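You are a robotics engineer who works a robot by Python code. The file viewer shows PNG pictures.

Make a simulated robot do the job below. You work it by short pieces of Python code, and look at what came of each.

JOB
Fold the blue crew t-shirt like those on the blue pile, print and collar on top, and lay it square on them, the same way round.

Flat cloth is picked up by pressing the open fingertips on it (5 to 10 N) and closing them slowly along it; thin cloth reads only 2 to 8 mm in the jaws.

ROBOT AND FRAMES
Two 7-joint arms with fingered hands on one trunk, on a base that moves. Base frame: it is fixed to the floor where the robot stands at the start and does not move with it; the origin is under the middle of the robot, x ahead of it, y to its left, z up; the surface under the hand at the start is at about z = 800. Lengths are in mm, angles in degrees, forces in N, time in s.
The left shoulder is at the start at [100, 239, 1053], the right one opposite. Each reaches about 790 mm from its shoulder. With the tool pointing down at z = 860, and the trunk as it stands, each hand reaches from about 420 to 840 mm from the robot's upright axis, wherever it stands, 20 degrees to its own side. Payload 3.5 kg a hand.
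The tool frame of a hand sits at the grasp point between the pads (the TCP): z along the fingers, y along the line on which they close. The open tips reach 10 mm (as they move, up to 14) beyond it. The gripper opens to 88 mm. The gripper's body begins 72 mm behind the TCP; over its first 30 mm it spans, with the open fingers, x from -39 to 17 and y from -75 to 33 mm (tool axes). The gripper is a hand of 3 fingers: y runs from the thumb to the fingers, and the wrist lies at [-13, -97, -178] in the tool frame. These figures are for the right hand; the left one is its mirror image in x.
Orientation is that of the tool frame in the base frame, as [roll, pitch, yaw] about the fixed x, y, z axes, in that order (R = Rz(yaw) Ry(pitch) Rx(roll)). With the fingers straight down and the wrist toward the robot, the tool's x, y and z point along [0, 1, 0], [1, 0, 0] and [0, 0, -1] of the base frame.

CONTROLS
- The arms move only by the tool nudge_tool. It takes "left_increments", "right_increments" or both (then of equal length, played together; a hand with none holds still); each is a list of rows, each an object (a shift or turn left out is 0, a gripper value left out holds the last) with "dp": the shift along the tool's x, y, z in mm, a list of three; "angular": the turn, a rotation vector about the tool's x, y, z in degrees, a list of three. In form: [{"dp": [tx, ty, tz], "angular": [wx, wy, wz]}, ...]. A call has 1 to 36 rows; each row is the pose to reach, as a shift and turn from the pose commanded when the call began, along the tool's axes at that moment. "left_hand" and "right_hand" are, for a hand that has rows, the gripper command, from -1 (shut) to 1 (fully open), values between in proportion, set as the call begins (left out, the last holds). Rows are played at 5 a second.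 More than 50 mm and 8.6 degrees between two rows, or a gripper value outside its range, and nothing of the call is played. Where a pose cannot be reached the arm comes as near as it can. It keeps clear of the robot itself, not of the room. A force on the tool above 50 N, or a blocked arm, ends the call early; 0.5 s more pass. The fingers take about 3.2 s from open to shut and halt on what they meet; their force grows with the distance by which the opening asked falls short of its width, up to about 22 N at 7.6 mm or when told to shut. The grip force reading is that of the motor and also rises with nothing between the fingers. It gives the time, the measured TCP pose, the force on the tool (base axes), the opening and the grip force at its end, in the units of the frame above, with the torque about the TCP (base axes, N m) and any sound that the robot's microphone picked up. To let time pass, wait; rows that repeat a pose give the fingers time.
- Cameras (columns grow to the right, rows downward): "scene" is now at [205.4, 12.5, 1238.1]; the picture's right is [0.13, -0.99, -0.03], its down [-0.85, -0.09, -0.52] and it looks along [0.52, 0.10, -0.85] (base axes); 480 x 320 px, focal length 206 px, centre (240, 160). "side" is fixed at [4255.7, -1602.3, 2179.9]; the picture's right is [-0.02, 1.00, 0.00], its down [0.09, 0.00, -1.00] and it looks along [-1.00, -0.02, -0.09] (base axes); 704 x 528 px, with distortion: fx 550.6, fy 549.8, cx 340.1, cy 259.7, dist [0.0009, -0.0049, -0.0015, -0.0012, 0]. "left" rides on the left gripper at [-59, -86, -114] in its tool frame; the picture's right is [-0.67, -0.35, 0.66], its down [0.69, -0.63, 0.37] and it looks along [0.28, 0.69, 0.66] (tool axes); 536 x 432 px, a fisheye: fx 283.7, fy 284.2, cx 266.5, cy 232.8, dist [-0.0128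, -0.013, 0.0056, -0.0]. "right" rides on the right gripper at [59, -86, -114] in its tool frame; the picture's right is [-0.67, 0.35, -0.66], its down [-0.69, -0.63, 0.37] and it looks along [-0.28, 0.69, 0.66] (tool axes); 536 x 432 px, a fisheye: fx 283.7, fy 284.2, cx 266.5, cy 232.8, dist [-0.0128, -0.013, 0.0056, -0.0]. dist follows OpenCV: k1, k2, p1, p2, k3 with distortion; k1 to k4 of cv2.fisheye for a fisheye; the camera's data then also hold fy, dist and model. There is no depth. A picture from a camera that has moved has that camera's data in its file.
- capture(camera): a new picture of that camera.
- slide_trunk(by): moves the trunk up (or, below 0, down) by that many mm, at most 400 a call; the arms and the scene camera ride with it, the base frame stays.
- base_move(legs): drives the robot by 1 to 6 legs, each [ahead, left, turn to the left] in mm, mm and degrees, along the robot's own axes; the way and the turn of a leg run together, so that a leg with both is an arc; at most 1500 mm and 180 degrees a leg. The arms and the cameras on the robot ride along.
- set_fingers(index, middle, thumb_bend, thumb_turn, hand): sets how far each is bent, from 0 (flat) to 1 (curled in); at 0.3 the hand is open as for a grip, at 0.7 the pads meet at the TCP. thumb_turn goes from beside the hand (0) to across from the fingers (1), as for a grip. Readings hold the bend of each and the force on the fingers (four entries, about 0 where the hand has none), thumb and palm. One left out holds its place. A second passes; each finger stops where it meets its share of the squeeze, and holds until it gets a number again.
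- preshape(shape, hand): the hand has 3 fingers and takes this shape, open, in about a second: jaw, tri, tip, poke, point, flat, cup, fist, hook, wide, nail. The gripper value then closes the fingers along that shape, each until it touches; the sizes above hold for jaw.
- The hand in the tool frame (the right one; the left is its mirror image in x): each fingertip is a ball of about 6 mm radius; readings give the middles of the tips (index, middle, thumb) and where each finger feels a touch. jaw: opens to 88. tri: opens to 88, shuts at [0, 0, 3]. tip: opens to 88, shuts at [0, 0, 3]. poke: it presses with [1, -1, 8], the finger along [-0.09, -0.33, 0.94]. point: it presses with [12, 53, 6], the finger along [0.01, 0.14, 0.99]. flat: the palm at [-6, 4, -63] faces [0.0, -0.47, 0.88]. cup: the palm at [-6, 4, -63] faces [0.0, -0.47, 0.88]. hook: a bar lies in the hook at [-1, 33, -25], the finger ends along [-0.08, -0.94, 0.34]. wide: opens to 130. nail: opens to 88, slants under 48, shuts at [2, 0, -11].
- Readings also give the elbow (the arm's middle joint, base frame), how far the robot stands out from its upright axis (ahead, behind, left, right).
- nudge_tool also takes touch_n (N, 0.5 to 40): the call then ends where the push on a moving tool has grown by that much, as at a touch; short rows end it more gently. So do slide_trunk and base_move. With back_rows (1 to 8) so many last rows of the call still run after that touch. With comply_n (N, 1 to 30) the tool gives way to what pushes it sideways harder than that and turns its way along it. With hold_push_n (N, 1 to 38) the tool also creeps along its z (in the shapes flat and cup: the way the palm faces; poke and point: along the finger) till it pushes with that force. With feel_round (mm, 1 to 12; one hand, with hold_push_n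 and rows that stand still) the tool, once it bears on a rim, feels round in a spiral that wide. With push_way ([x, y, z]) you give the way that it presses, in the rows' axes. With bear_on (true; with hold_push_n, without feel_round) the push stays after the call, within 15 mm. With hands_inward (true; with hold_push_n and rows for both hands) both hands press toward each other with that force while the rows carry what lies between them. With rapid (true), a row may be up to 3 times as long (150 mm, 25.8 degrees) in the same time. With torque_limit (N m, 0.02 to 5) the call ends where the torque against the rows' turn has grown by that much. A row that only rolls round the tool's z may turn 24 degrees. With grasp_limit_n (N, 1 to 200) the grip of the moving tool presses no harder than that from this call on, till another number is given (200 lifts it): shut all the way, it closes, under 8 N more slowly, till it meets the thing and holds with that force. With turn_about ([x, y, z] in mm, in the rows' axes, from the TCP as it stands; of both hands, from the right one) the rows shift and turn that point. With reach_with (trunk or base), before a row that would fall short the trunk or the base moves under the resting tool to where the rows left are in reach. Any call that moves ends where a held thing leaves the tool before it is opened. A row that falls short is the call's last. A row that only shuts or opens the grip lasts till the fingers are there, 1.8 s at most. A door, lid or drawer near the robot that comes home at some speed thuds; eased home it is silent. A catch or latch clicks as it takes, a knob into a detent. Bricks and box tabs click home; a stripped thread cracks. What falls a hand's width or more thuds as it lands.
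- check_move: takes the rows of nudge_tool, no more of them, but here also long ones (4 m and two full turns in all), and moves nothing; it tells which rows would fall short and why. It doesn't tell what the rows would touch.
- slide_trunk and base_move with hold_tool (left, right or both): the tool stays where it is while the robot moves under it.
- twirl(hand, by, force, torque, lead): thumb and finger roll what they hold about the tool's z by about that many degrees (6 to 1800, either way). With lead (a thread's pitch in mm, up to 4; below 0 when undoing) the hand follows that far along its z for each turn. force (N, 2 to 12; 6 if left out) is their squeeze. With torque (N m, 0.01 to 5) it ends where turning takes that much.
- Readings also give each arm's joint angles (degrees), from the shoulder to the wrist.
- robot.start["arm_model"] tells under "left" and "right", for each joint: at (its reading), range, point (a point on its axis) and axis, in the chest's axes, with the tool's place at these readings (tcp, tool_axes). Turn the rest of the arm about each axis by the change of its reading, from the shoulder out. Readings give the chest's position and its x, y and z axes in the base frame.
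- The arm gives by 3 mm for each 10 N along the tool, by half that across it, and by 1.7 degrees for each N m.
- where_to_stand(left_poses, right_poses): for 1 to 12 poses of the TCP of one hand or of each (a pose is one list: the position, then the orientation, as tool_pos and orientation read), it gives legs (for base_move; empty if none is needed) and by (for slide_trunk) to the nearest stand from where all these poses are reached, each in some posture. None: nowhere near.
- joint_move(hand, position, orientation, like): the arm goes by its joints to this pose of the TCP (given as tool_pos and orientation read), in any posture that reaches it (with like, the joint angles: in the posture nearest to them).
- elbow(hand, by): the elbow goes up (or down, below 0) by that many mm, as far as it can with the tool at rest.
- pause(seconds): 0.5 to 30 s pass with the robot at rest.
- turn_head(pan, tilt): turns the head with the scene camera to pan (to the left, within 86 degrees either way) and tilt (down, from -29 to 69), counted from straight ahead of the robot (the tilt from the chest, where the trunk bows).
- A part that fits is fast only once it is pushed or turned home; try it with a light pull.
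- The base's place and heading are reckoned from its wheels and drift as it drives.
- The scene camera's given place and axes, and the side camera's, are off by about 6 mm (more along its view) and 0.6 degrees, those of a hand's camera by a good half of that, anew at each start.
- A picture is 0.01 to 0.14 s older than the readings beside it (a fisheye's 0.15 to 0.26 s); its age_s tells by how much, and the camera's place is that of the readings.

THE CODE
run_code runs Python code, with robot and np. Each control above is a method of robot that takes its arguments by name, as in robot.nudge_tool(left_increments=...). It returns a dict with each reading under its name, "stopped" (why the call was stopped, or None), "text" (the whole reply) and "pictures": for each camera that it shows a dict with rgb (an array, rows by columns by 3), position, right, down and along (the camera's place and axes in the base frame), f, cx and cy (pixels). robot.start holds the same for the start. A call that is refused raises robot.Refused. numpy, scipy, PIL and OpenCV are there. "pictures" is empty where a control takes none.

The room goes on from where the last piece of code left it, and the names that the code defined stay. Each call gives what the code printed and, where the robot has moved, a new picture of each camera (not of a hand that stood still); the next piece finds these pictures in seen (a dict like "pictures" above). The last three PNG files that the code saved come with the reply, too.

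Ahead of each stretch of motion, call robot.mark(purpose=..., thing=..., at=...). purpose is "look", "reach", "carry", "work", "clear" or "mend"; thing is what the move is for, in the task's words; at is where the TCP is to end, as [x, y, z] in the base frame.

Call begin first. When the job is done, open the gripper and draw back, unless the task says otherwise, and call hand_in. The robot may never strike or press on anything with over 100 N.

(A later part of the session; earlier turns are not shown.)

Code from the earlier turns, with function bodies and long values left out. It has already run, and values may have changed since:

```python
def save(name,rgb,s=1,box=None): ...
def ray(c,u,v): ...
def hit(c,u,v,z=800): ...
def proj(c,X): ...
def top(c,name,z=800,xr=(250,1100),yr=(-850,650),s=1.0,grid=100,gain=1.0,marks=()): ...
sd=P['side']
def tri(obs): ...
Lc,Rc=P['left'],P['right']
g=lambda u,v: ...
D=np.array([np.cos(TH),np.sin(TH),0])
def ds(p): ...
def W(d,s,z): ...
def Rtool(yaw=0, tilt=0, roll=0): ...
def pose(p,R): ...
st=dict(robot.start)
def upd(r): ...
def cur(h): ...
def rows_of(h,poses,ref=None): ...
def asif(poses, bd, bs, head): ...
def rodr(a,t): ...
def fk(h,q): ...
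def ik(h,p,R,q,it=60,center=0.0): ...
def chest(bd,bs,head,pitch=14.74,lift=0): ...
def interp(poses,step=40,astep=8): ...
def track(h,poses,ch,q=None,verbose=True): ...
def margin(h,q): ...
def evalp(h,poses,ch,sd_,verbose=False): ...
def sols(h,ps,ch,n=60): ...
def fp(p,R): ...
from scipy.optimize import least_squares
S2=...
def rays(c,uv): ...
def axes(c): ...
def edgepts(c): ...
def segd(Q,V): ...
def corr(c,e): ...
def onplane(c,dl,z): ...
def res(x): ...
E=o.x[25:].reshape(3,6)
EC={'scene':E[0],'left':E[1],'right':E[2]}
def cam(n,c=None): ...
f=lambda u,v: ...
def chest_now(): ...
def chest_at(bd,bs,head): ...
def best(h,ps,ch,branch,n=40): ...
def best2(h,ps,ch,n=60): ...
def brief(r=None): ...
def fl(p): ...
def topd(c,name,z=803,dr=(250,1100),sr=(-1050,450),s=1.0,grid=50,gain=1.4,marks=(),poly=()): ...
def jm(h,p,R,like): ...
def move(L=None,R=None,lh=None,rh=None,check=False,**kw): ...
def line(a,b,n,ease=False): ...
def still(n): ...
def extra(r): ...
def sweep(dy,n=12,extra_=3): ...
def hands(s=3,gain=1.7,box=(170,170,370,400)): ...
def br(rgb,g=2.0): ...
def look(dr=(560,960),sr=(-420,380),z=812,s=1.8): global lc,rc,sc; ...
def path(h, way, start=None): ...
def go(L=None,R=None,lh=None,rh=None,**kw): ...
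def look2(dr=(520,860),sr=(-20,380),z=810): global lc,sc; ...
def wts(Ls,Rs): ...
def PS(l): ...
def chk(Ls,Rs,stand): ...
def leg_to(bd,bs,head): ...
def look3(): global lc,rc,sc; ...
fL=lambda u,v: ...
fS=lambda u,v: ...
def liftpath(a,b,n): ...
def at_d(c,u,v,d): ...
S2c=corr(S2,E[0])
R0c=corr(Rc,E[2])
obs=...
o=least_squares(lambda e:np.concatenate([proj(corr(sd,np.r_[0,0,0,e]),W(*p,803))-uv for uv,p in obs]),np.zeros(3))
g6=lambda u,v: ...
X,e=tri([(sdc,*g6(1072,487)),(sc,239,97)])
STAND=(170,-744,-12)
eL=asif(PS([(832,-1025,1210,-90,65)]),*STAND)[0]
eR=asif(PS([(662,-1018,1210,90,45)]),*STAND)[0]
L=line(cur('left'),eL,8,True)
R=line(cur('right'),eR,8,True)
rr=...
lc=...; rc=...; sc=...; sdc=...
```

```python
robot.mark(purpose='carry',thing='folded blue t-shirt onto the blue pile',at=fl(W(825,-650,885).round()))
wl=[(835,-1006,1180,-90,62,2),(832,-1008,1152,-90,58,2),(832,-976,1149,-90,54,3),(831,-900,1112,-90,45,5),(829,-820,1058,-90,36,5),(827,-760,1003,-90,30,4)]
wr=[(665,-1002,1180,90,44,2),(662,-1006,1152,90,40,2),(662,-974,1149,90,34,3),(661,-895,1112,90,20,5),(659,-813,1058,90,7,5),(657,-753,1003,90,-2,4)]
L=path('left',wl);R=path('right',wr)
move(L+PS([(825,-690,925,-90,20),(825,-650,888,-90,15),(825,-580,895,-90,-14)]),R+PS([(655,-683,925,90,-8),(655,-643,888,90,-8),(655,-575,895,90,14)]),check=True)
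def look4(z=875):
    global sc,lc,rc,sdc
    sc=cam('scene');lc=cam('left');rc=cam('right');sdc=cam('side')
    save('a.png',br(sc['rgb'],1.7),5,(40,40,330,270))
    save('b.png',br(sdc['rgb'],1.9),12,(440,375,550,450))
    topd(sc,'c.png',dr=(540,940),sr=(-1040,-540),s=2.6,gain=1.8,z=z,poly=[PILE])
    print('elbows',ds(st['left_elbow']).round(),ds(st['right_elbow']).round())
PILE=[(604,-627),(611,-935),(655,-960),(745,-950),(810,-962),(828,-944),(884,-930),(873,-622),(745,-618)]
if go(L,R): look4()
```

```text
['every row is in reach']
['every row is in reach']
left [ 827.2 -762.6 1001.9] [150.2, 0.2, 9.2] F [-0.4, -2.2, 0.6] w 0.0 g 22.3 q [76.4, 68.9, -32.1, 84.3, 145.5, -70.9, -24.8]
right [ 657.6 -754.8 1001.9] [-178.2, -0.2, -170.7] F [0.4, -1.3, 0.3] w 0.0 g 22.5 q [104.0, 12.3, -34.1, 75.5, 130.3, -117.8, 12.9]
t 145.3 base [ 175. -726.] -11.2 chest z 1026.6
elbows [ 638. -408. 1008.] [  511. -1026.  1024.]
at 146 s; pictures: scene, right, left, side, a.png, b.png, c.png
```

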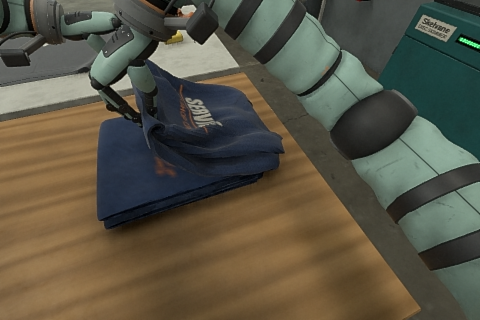

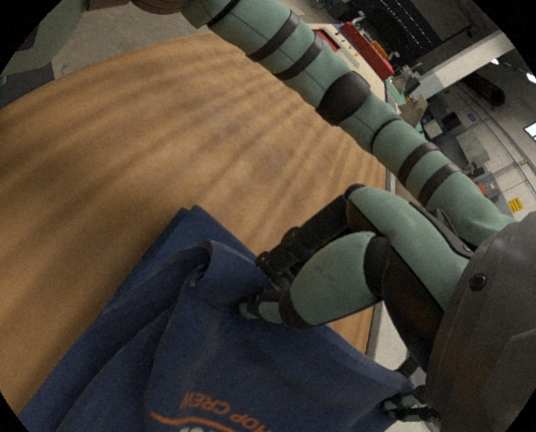

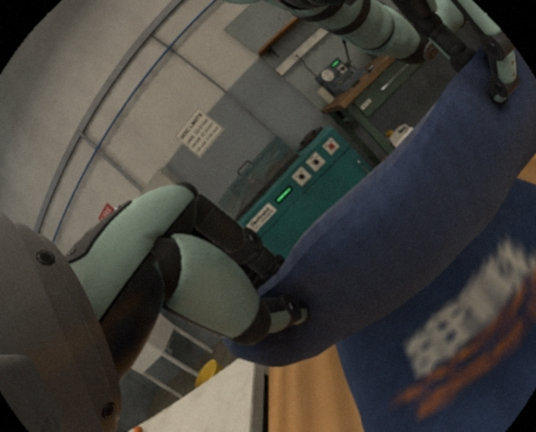

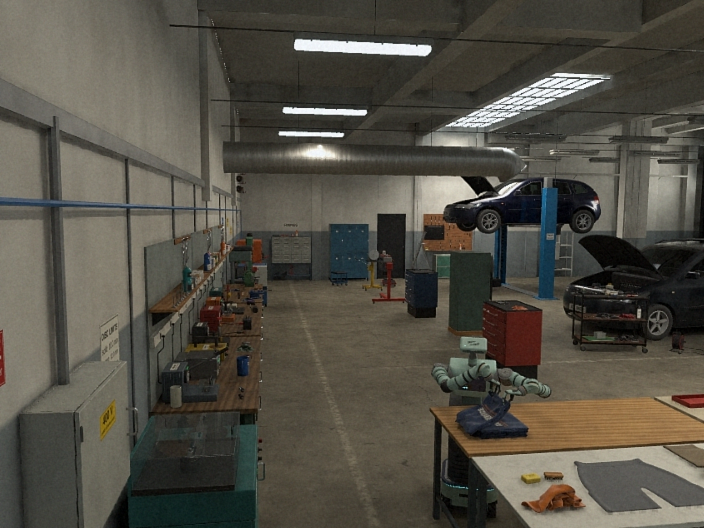

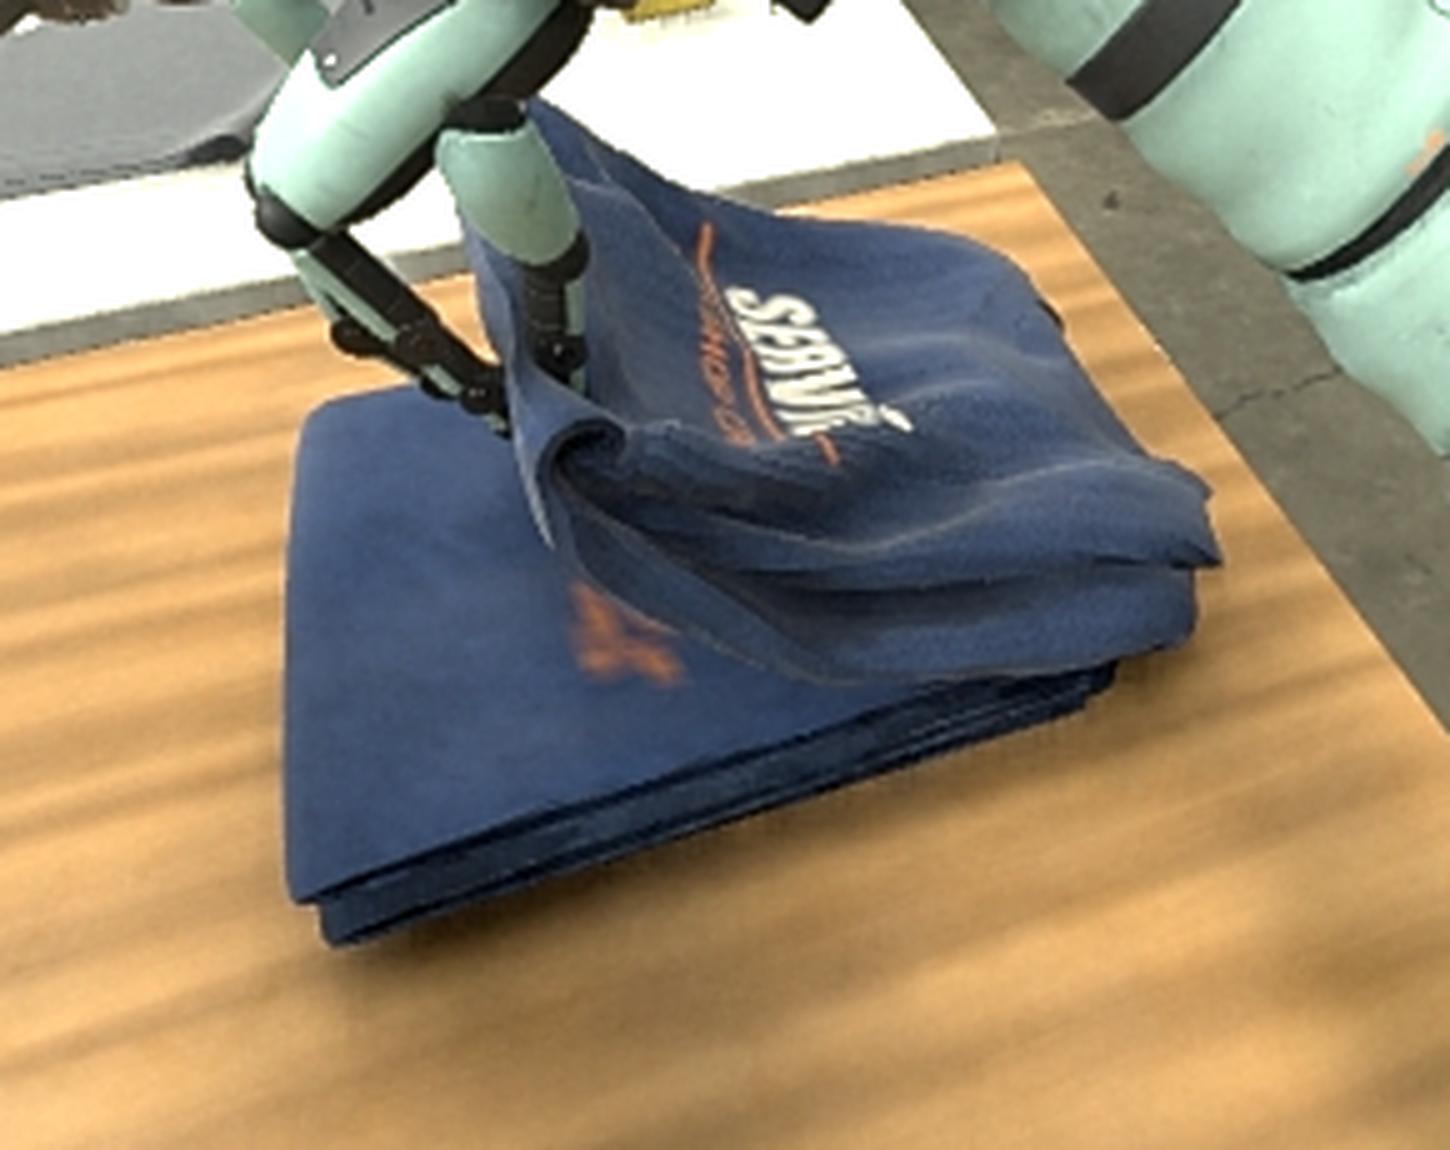

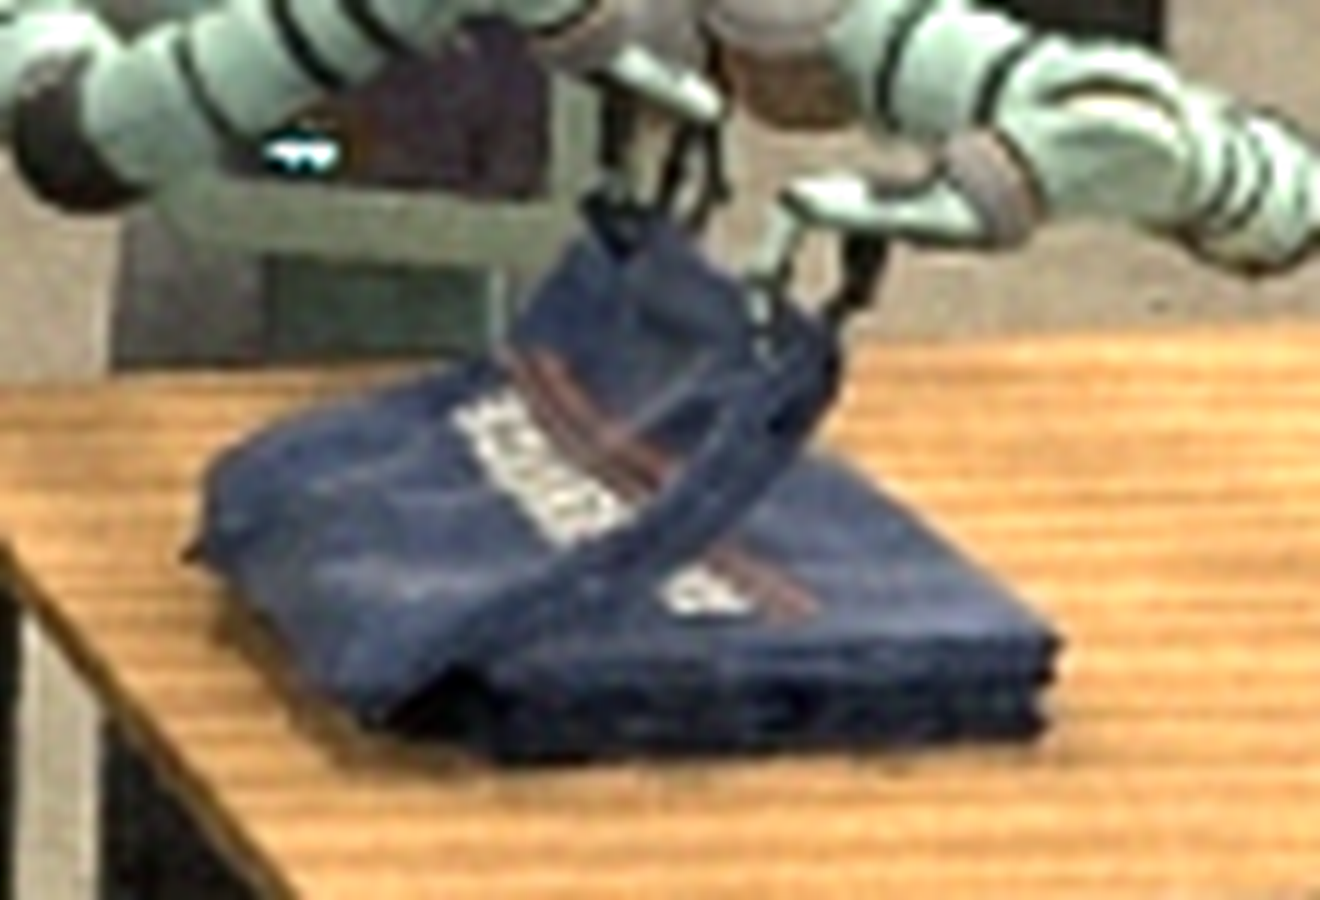

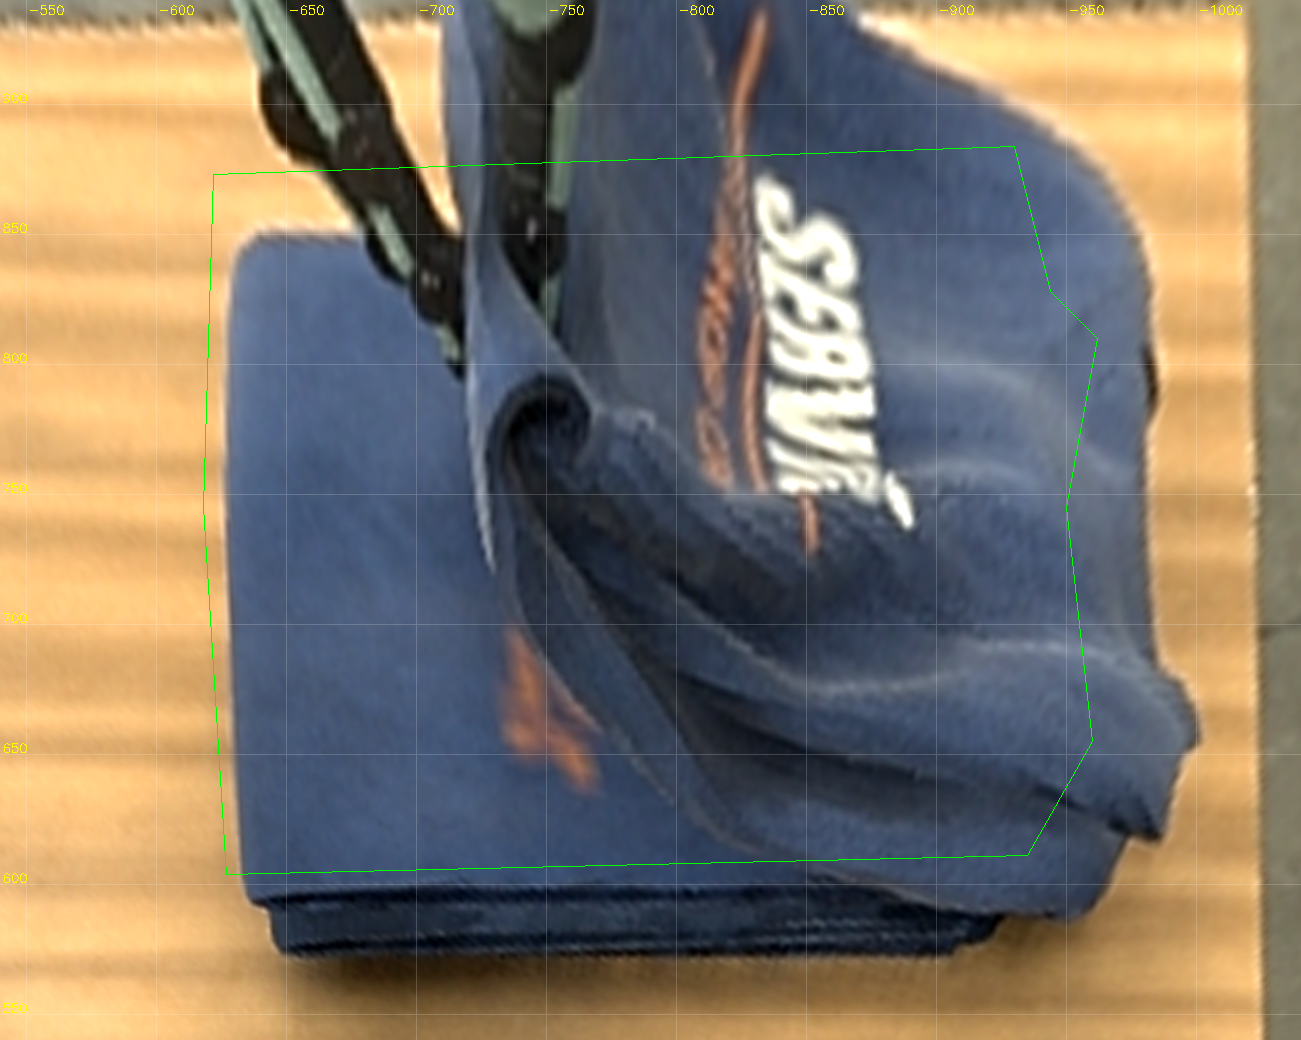

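```python
L=path('left',[(826,-715,958,-90,25,4),(825,-680,920,-90,20,4),(825,-664,902,-90,18,3)])
R=path('right',[(656,-708,958,90,-6,4),(655,-673,920,90,-9,4),(655,-657,902,90,-10,3)])
if go(L,R): look4(z=872)
```

```text
['every row is in reach']
left [ 825.3 -664.5  901.8] [161.9, -0.1, 9.0] F [1.1, -3.1, 0.3] w 0.0 g 22.0 q [62.0, 78.0, -31.5, 86.8, 148.6, -75.9, -34.5]
right [ 655.5 -656.9  902.5] [-169.8, 0.0, -171.2] F [0.1, -1.4, 0.8] w 0.0 g 22.1 q [106.3, -1.6, -49.1, 64.1, 115.8, -103.5, 6.3]
t 148.4 base [ 175. -726.] -11.2 chest z 1026.8
elbows [ 601. -353.  999.] [ 510. -949. 1011.]
at 148 s; pictures: scene, right, left, side, a.png, b.png, c.png
```

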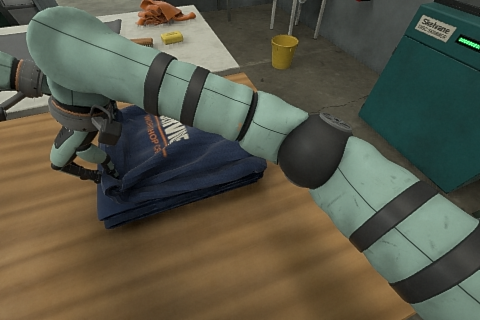

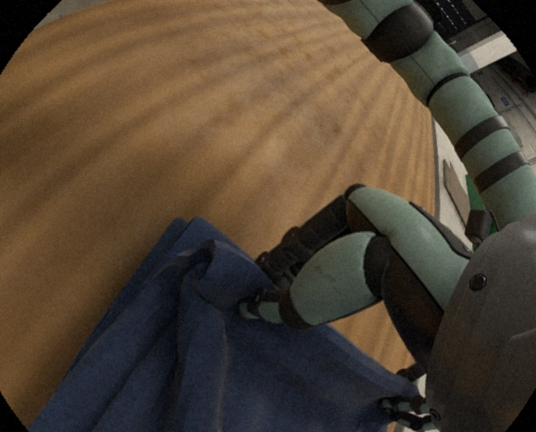

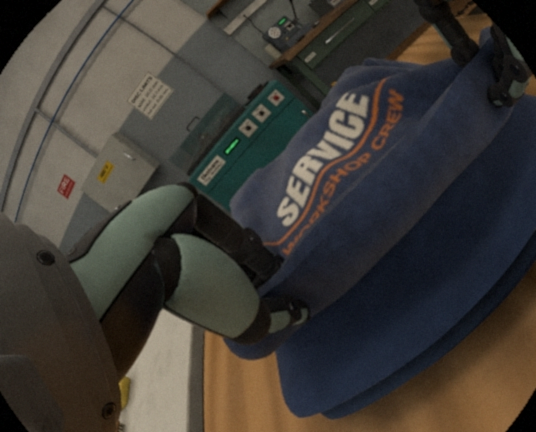

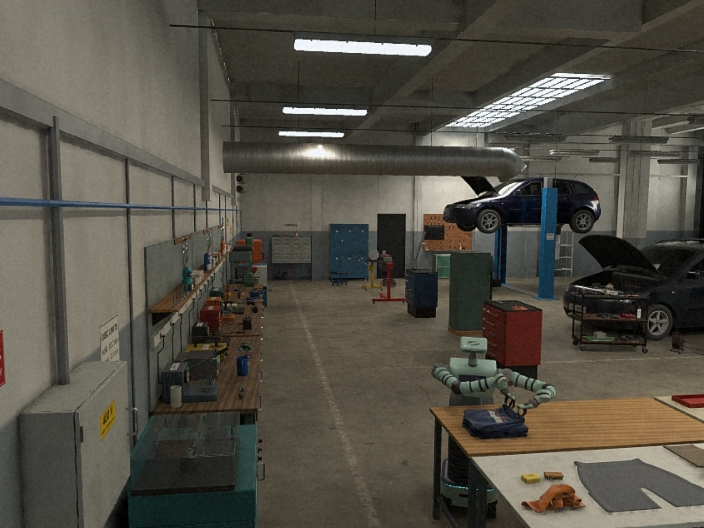

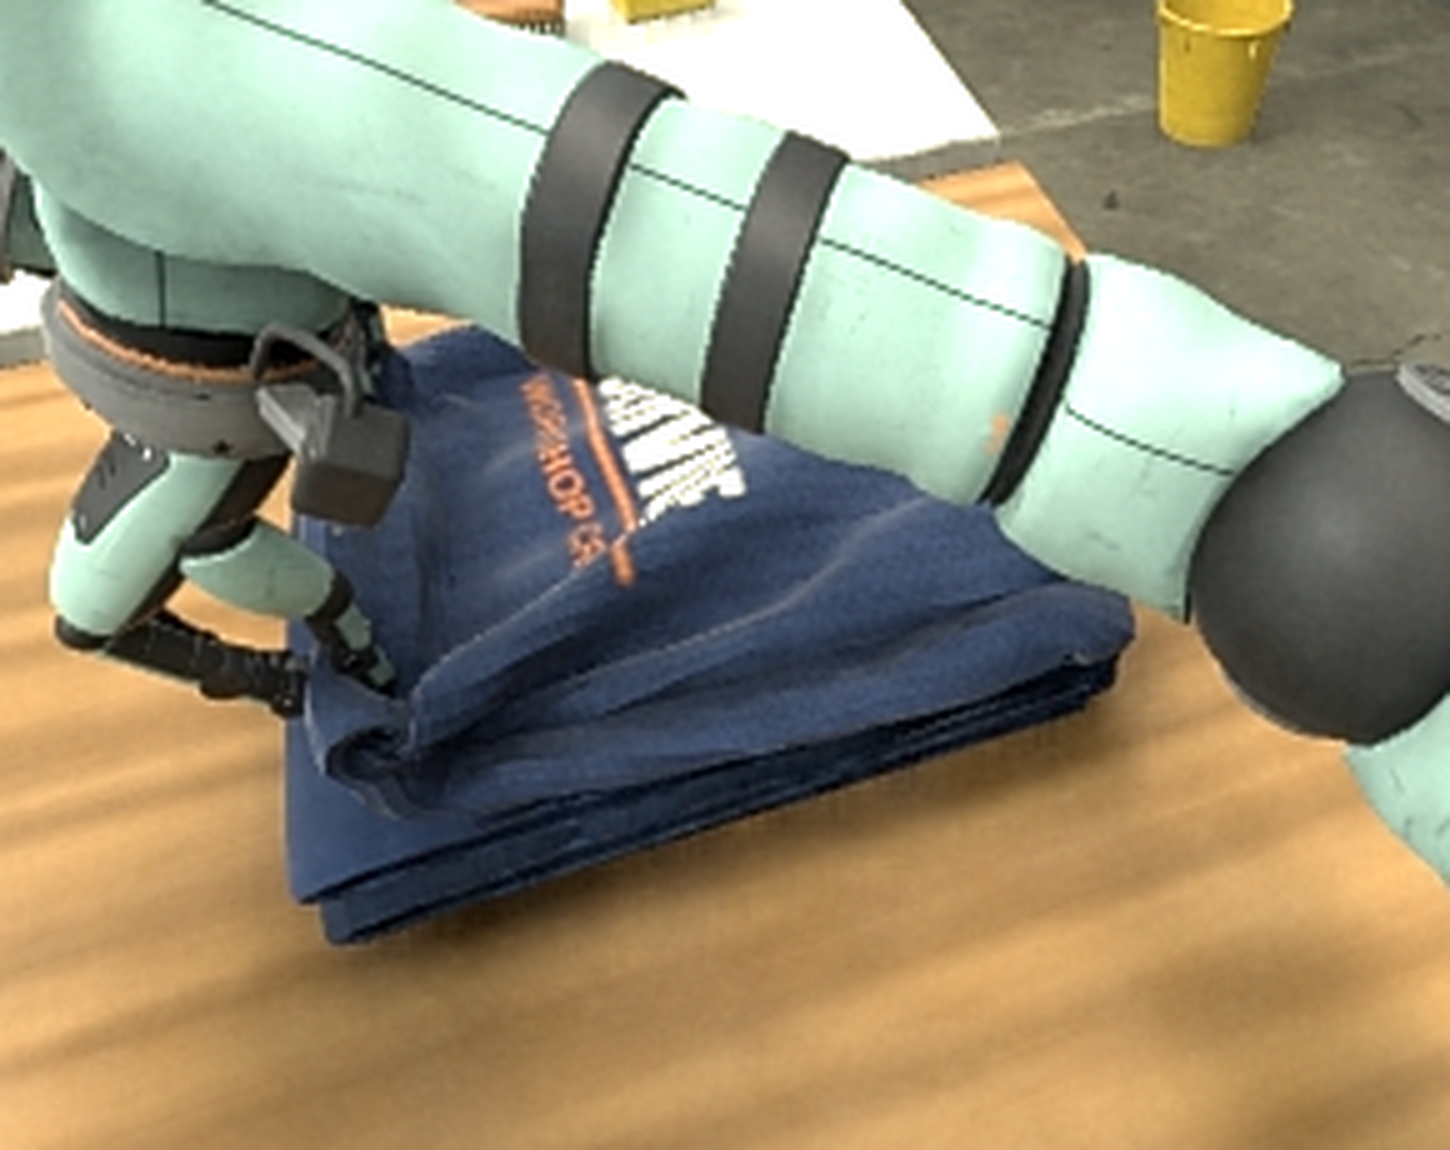

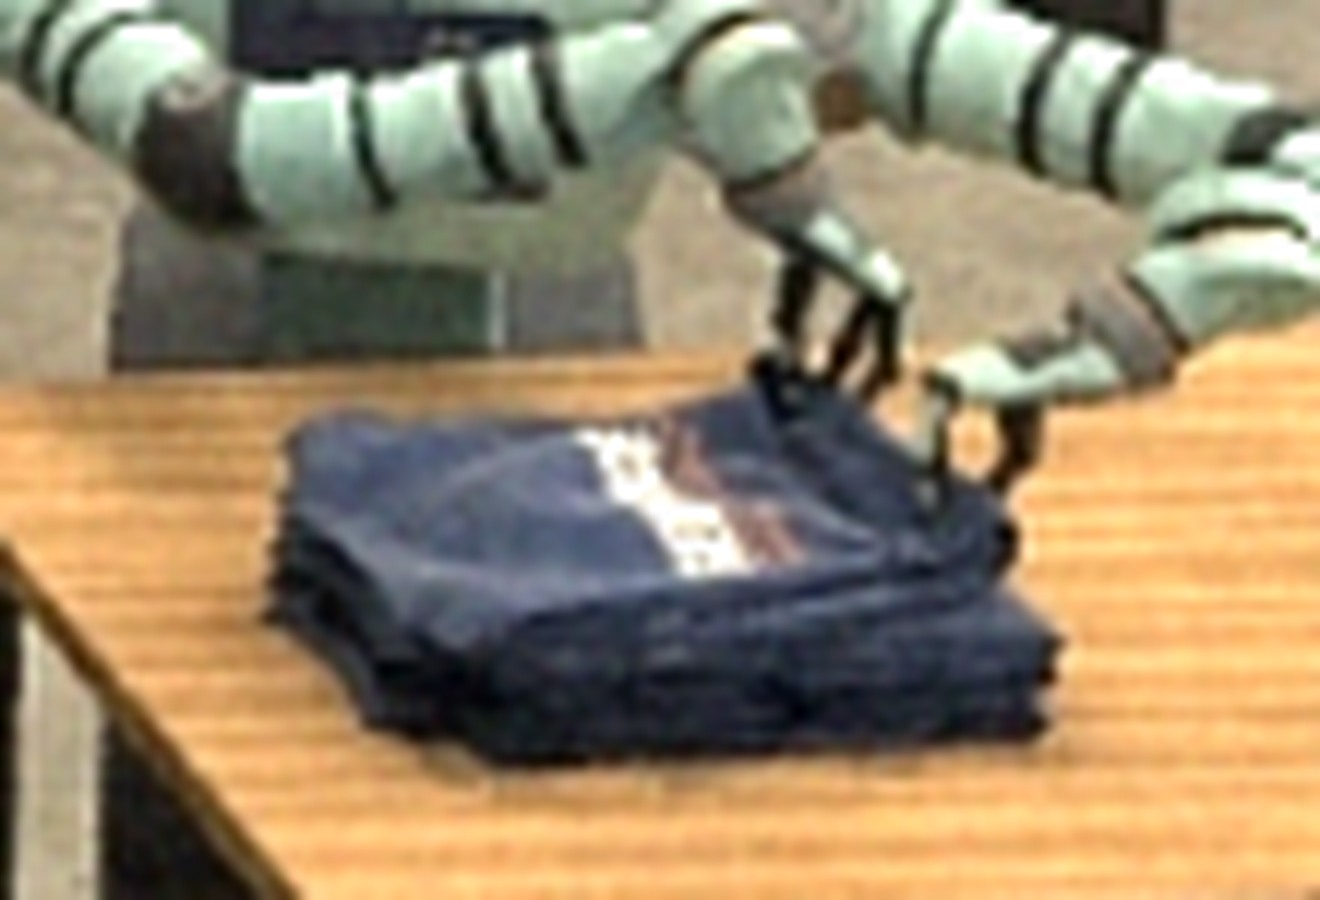

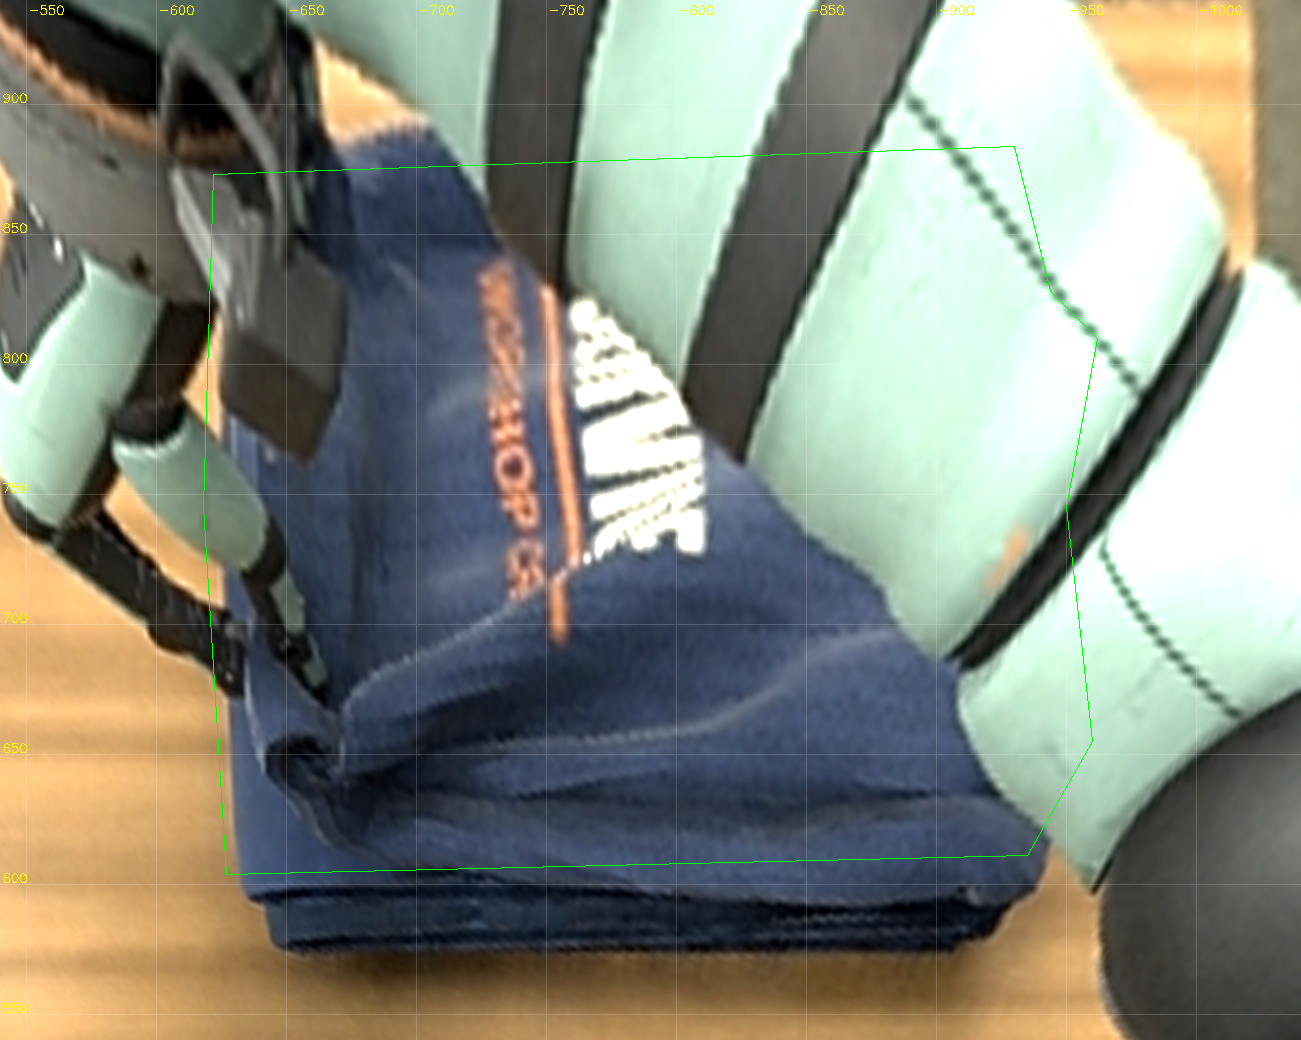

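```python
L0=path('left',[(826,-660,885,-90,14,3)]);R0=path('right',[(652,-652,885,90,-8,3)])
L=path('left',[(826,-659,885,-90,10,1),(826,-656,886,-90,3,2),(826,-640,892,-90,-8,3),(827,-575,896,-90,-14,7),(827,-565,908,-90,-14,1),(822,-560,945,-90,-8,2)],start=L0[-1])
R=path('right',[(652,-651,885,90,-5,1),(652,-648,886,90,1,2),(650,-632,891,90,9,3),(642,-572,895,90,14,7),(641,-564,907,90,14,1),(636,-562,945,90,14,2)],start=R0[-1])
rr=move(L0+L,R0+R,check=True)
if 'every row' in rr['text']:
    move(L0,R0)
    robot.mark(purpose='clear',thing='folded blue t-shirt',at=fl(W(822,-560,945).round()))
    move(L,R,lh=0.0,rh=0.0)
    look4(z=875)
    save('a.png',br(lc['rgb'],1.9),2.6)
```

```text
['every row is in reach']
left [ 825.6 -659.6  885.7] [165.7, -0.1, 9.0] F [0.0, -1.2, 1.3] w 0.0 g 21.6 q [62.7, 77.8, -33.6, 86.8, 145.8, -76.9, -33.2]
right [ 651.6 -652.3  885.1] [-171.9, 0.2, -170.9] F [1.8, -0.8, 2.4] w 0.0 g 22.2 q [104.6, -0.1, -52.7, 66.7, 114.9, -97.0, 3.7]
t 149.2 base [ 175. -726.] -11.2 chest z 1026.7
left [ 822.3 -560.2  944.8] [-171.6, -0.2, 9.1] F [-0.7, -1.3, -2.5] w 44.9 g 0.0 q [79.3, 87.8, -44.1, 83.6, 149.9, -104.0, -18.2]
right [ 635.9 -561.4  944.7] [165.9, -0.1, -170.7] F [0.0, -0.9, -0.5] w 44.5 g 0.0 q [111.5, -0.1, -57.9, 66.0, 121.1, -66.1, -8.9]
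t 153.0 base [ 175. -726.] -11.2 chest z 1026.9
elbows [ 592. -347. 1066.] [ 511. -947. 1035.]
at 153 s; pictures: scene, right, left, side, b.png, c.png, a.png
```

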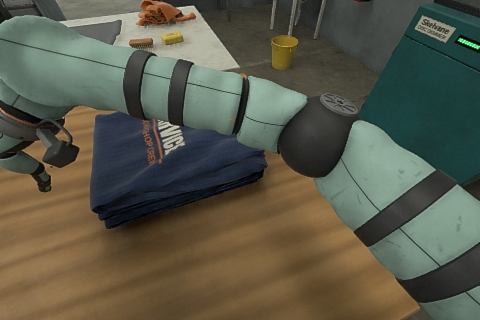

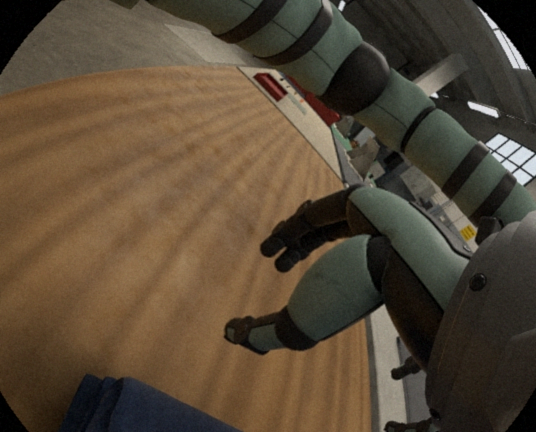

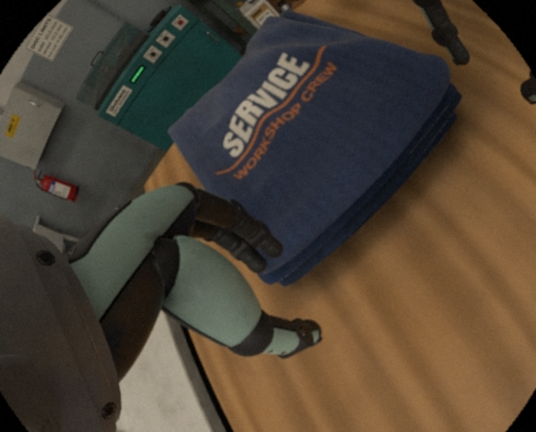

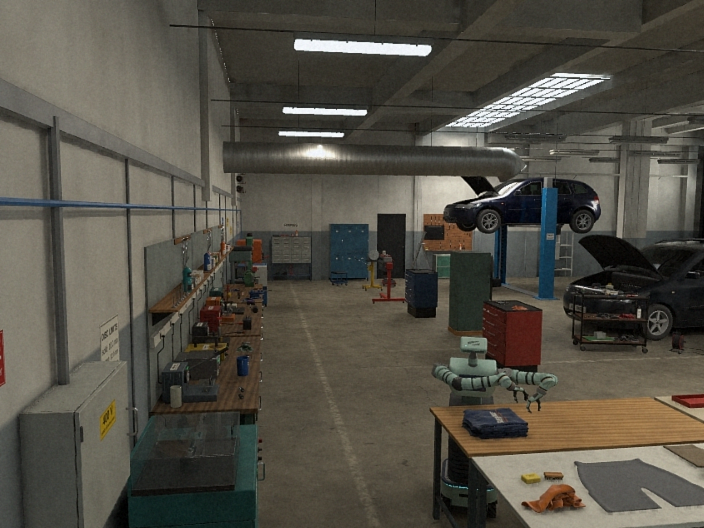

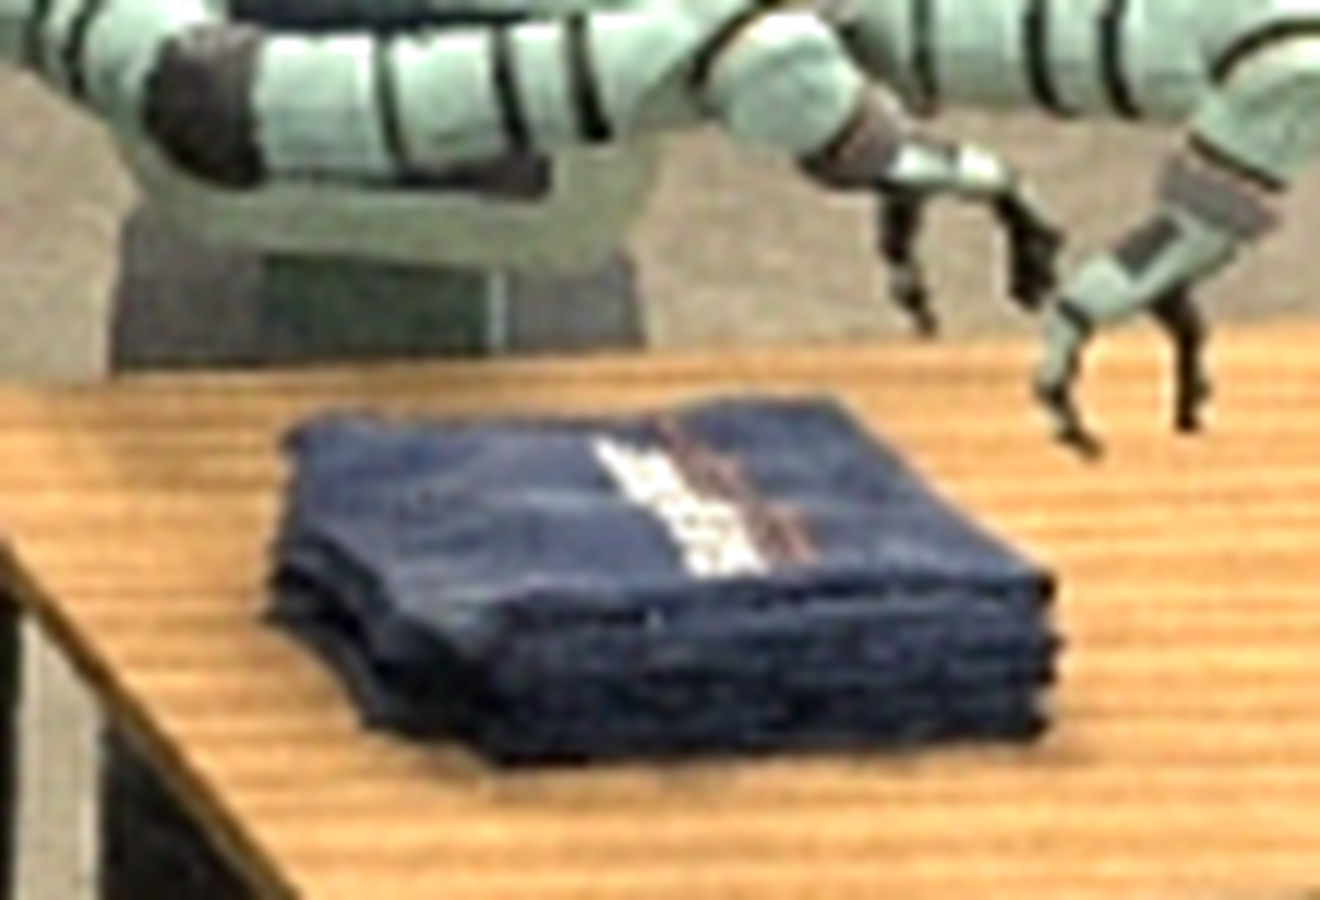

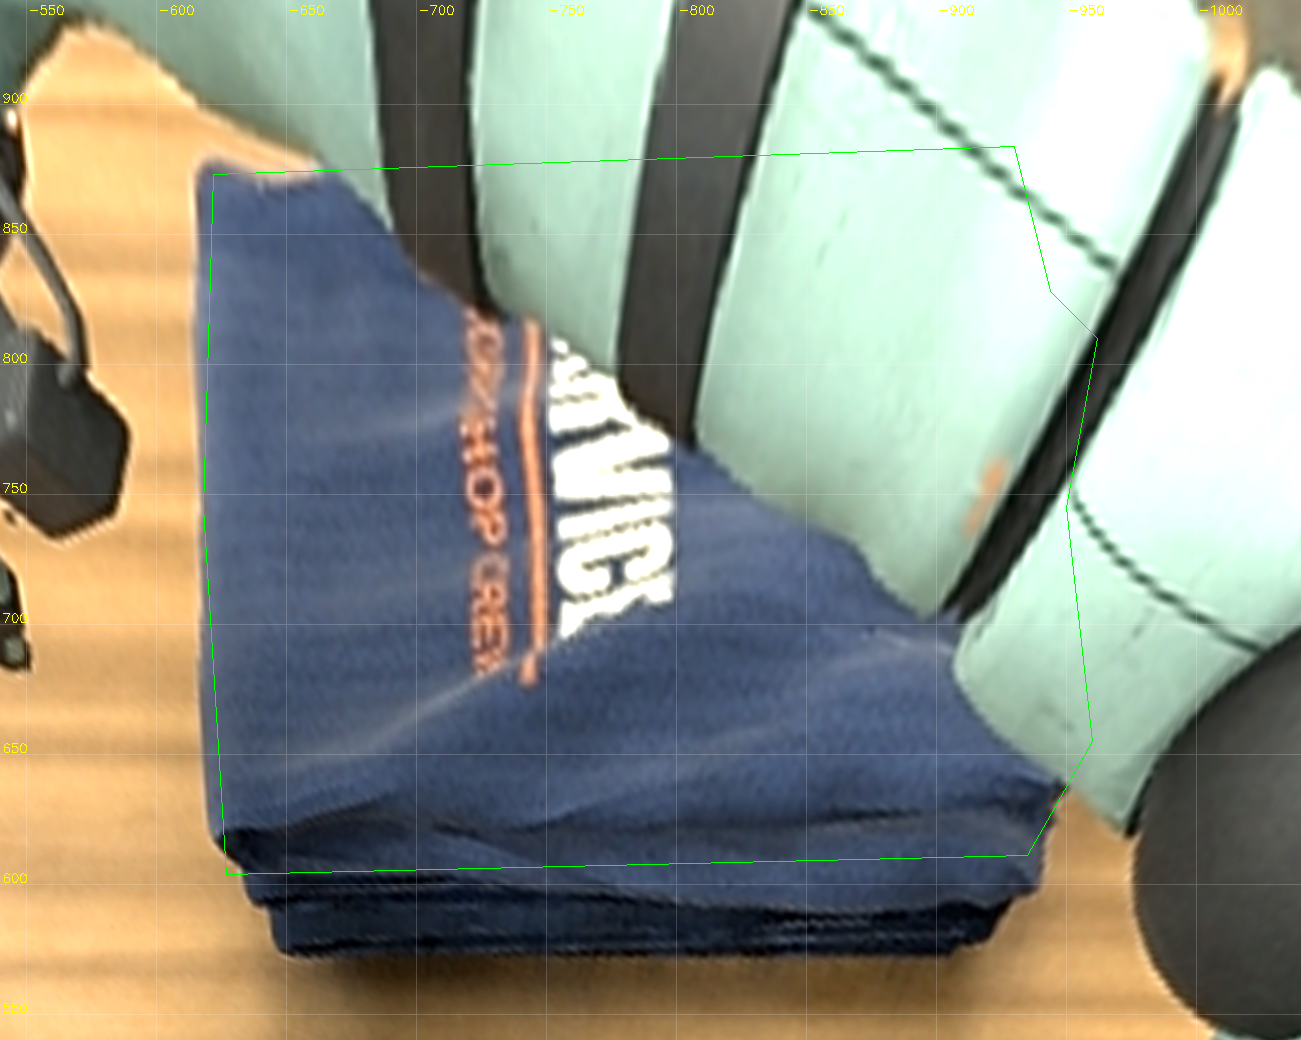

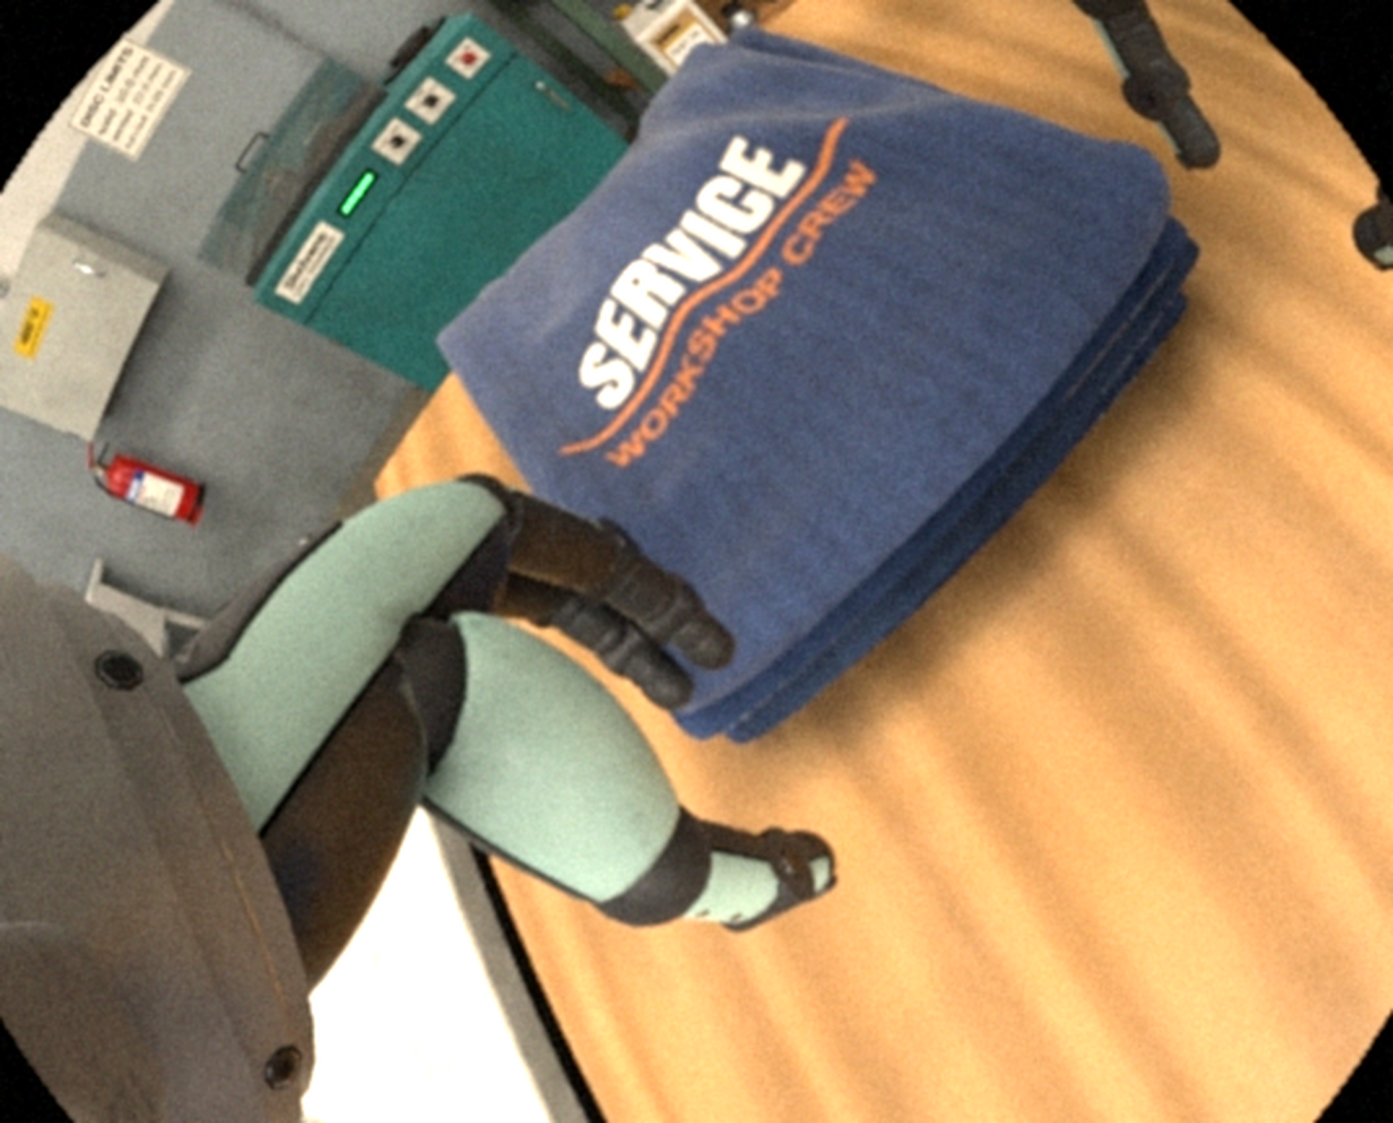

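```python
print(cur('left'),cur('right'))
print(st.keys() if hasattr(st,'keys') else st)
```

```text
(array([ 900.6, -423.1,  944.8]), array([[ 0.98740779,  0.15696491, -0.01969447],
       [ 0.1581571 , -0.97674051,  0.14479055],
       [ 0.00349065, -0.14608214, -0.98926631]])) (array([ 716.7, -453.8,  944.7]), array([[-0.98685421, -0.15631542, -0.04103961],
       [-0.16160357,  0.95719245,  0.24013931],
       [ 0.00174533,  0.24361464, -0.96987054]]))
dict_keys(['stopped', 'text', 'clock', 'left_tool_pos', 'left_orientation', 'left_ft_force', 'left_moment', 'left_gripper_width', 'left_grasp_force', 'left_shape', 'left_bend', 'left_finger forces', 'left_fingertips', 'left_joint angles', 'left_elbow', 'right_tool_pos', 'right_orientation', 'right_ft_force', 'right_moment', 'right_gripper_width', 'right_grasp_force', 'right_shape', 'right_bend', 'right_finger forces', 'right_fingertips', 'right_joint angles', 'right_elbow', 'trunk travel left (down, up)', 'robot x, y, heading', 'stands out', 'chest position', 'chest axes', 'head pan, tilt', 'pictures', 'arm_model', "left joints allow a turn about the tool's z of", "right joints allow a turn about the tool's z of", 'left_mean force', 'right_mean force', 'left_touch', 'right_touch'])
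at 153 s; pictures: none, as the robot has not moved
```

```python
L=path('left',[(780,-500,1010,-65,-5,4),(660,-470,1040,-35,0,5)])
R=path('right',[(580,-620,1010,65,8,4),(500,-840,1040,30,0,5)])
rr=move(L,R,check=True)
print(ds(st['left_elbow']).round(),ds(st['right_elbow']).round())
```

```text
["right hand would fall short: row 9 (row 9: the arm would meet the robot's body; short by 37.0 mm and 6.0 degrees; the last pose is in reach with the trunk moved by 50.0 mm; with reach_with the robot looks for a place from which the rows are in reach)"]
[ 592. -347. 1066.] [ 511. -947. 1035.]
at 153 s; pictures: scene, side
```

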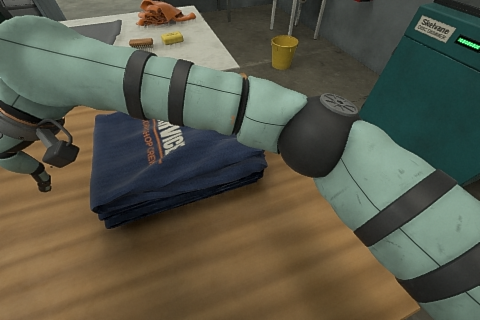

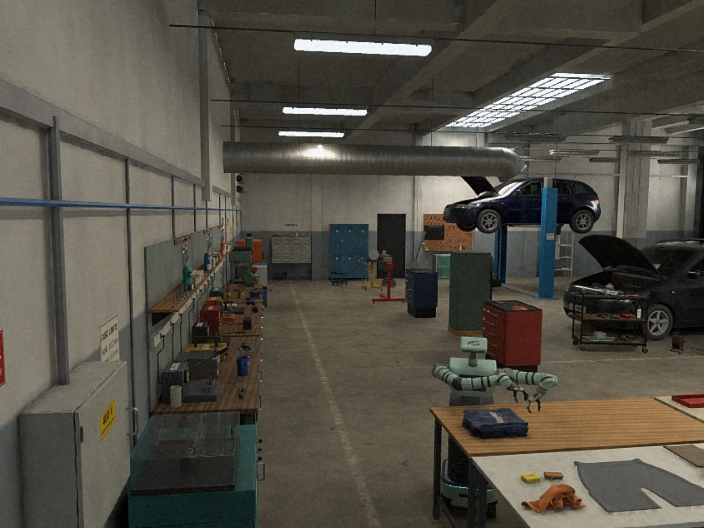

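```python
for e in [(560,-950,1040,30,0),(540,-1000,1030,20,0),(520,-1020,1020,15,0)]:
    L=path('left',[(790,-510,1000,-70,-5,4),(660,-470,1030,-30,0,8)])
    R=path('right',[(610,-660,1010,70,10,4),e+(8,)])
    print(e);rr=move(L,R,check=True)
```

```text
(560, -950, 1040, 30, 0)
['every row is in reach']
(540, -1000, 1030, 20, 0)
['every row is in reach']
(520, -1020, 1020, 15, 0)
['every row is in reach']
at 153 s; pictures: scene, side
```

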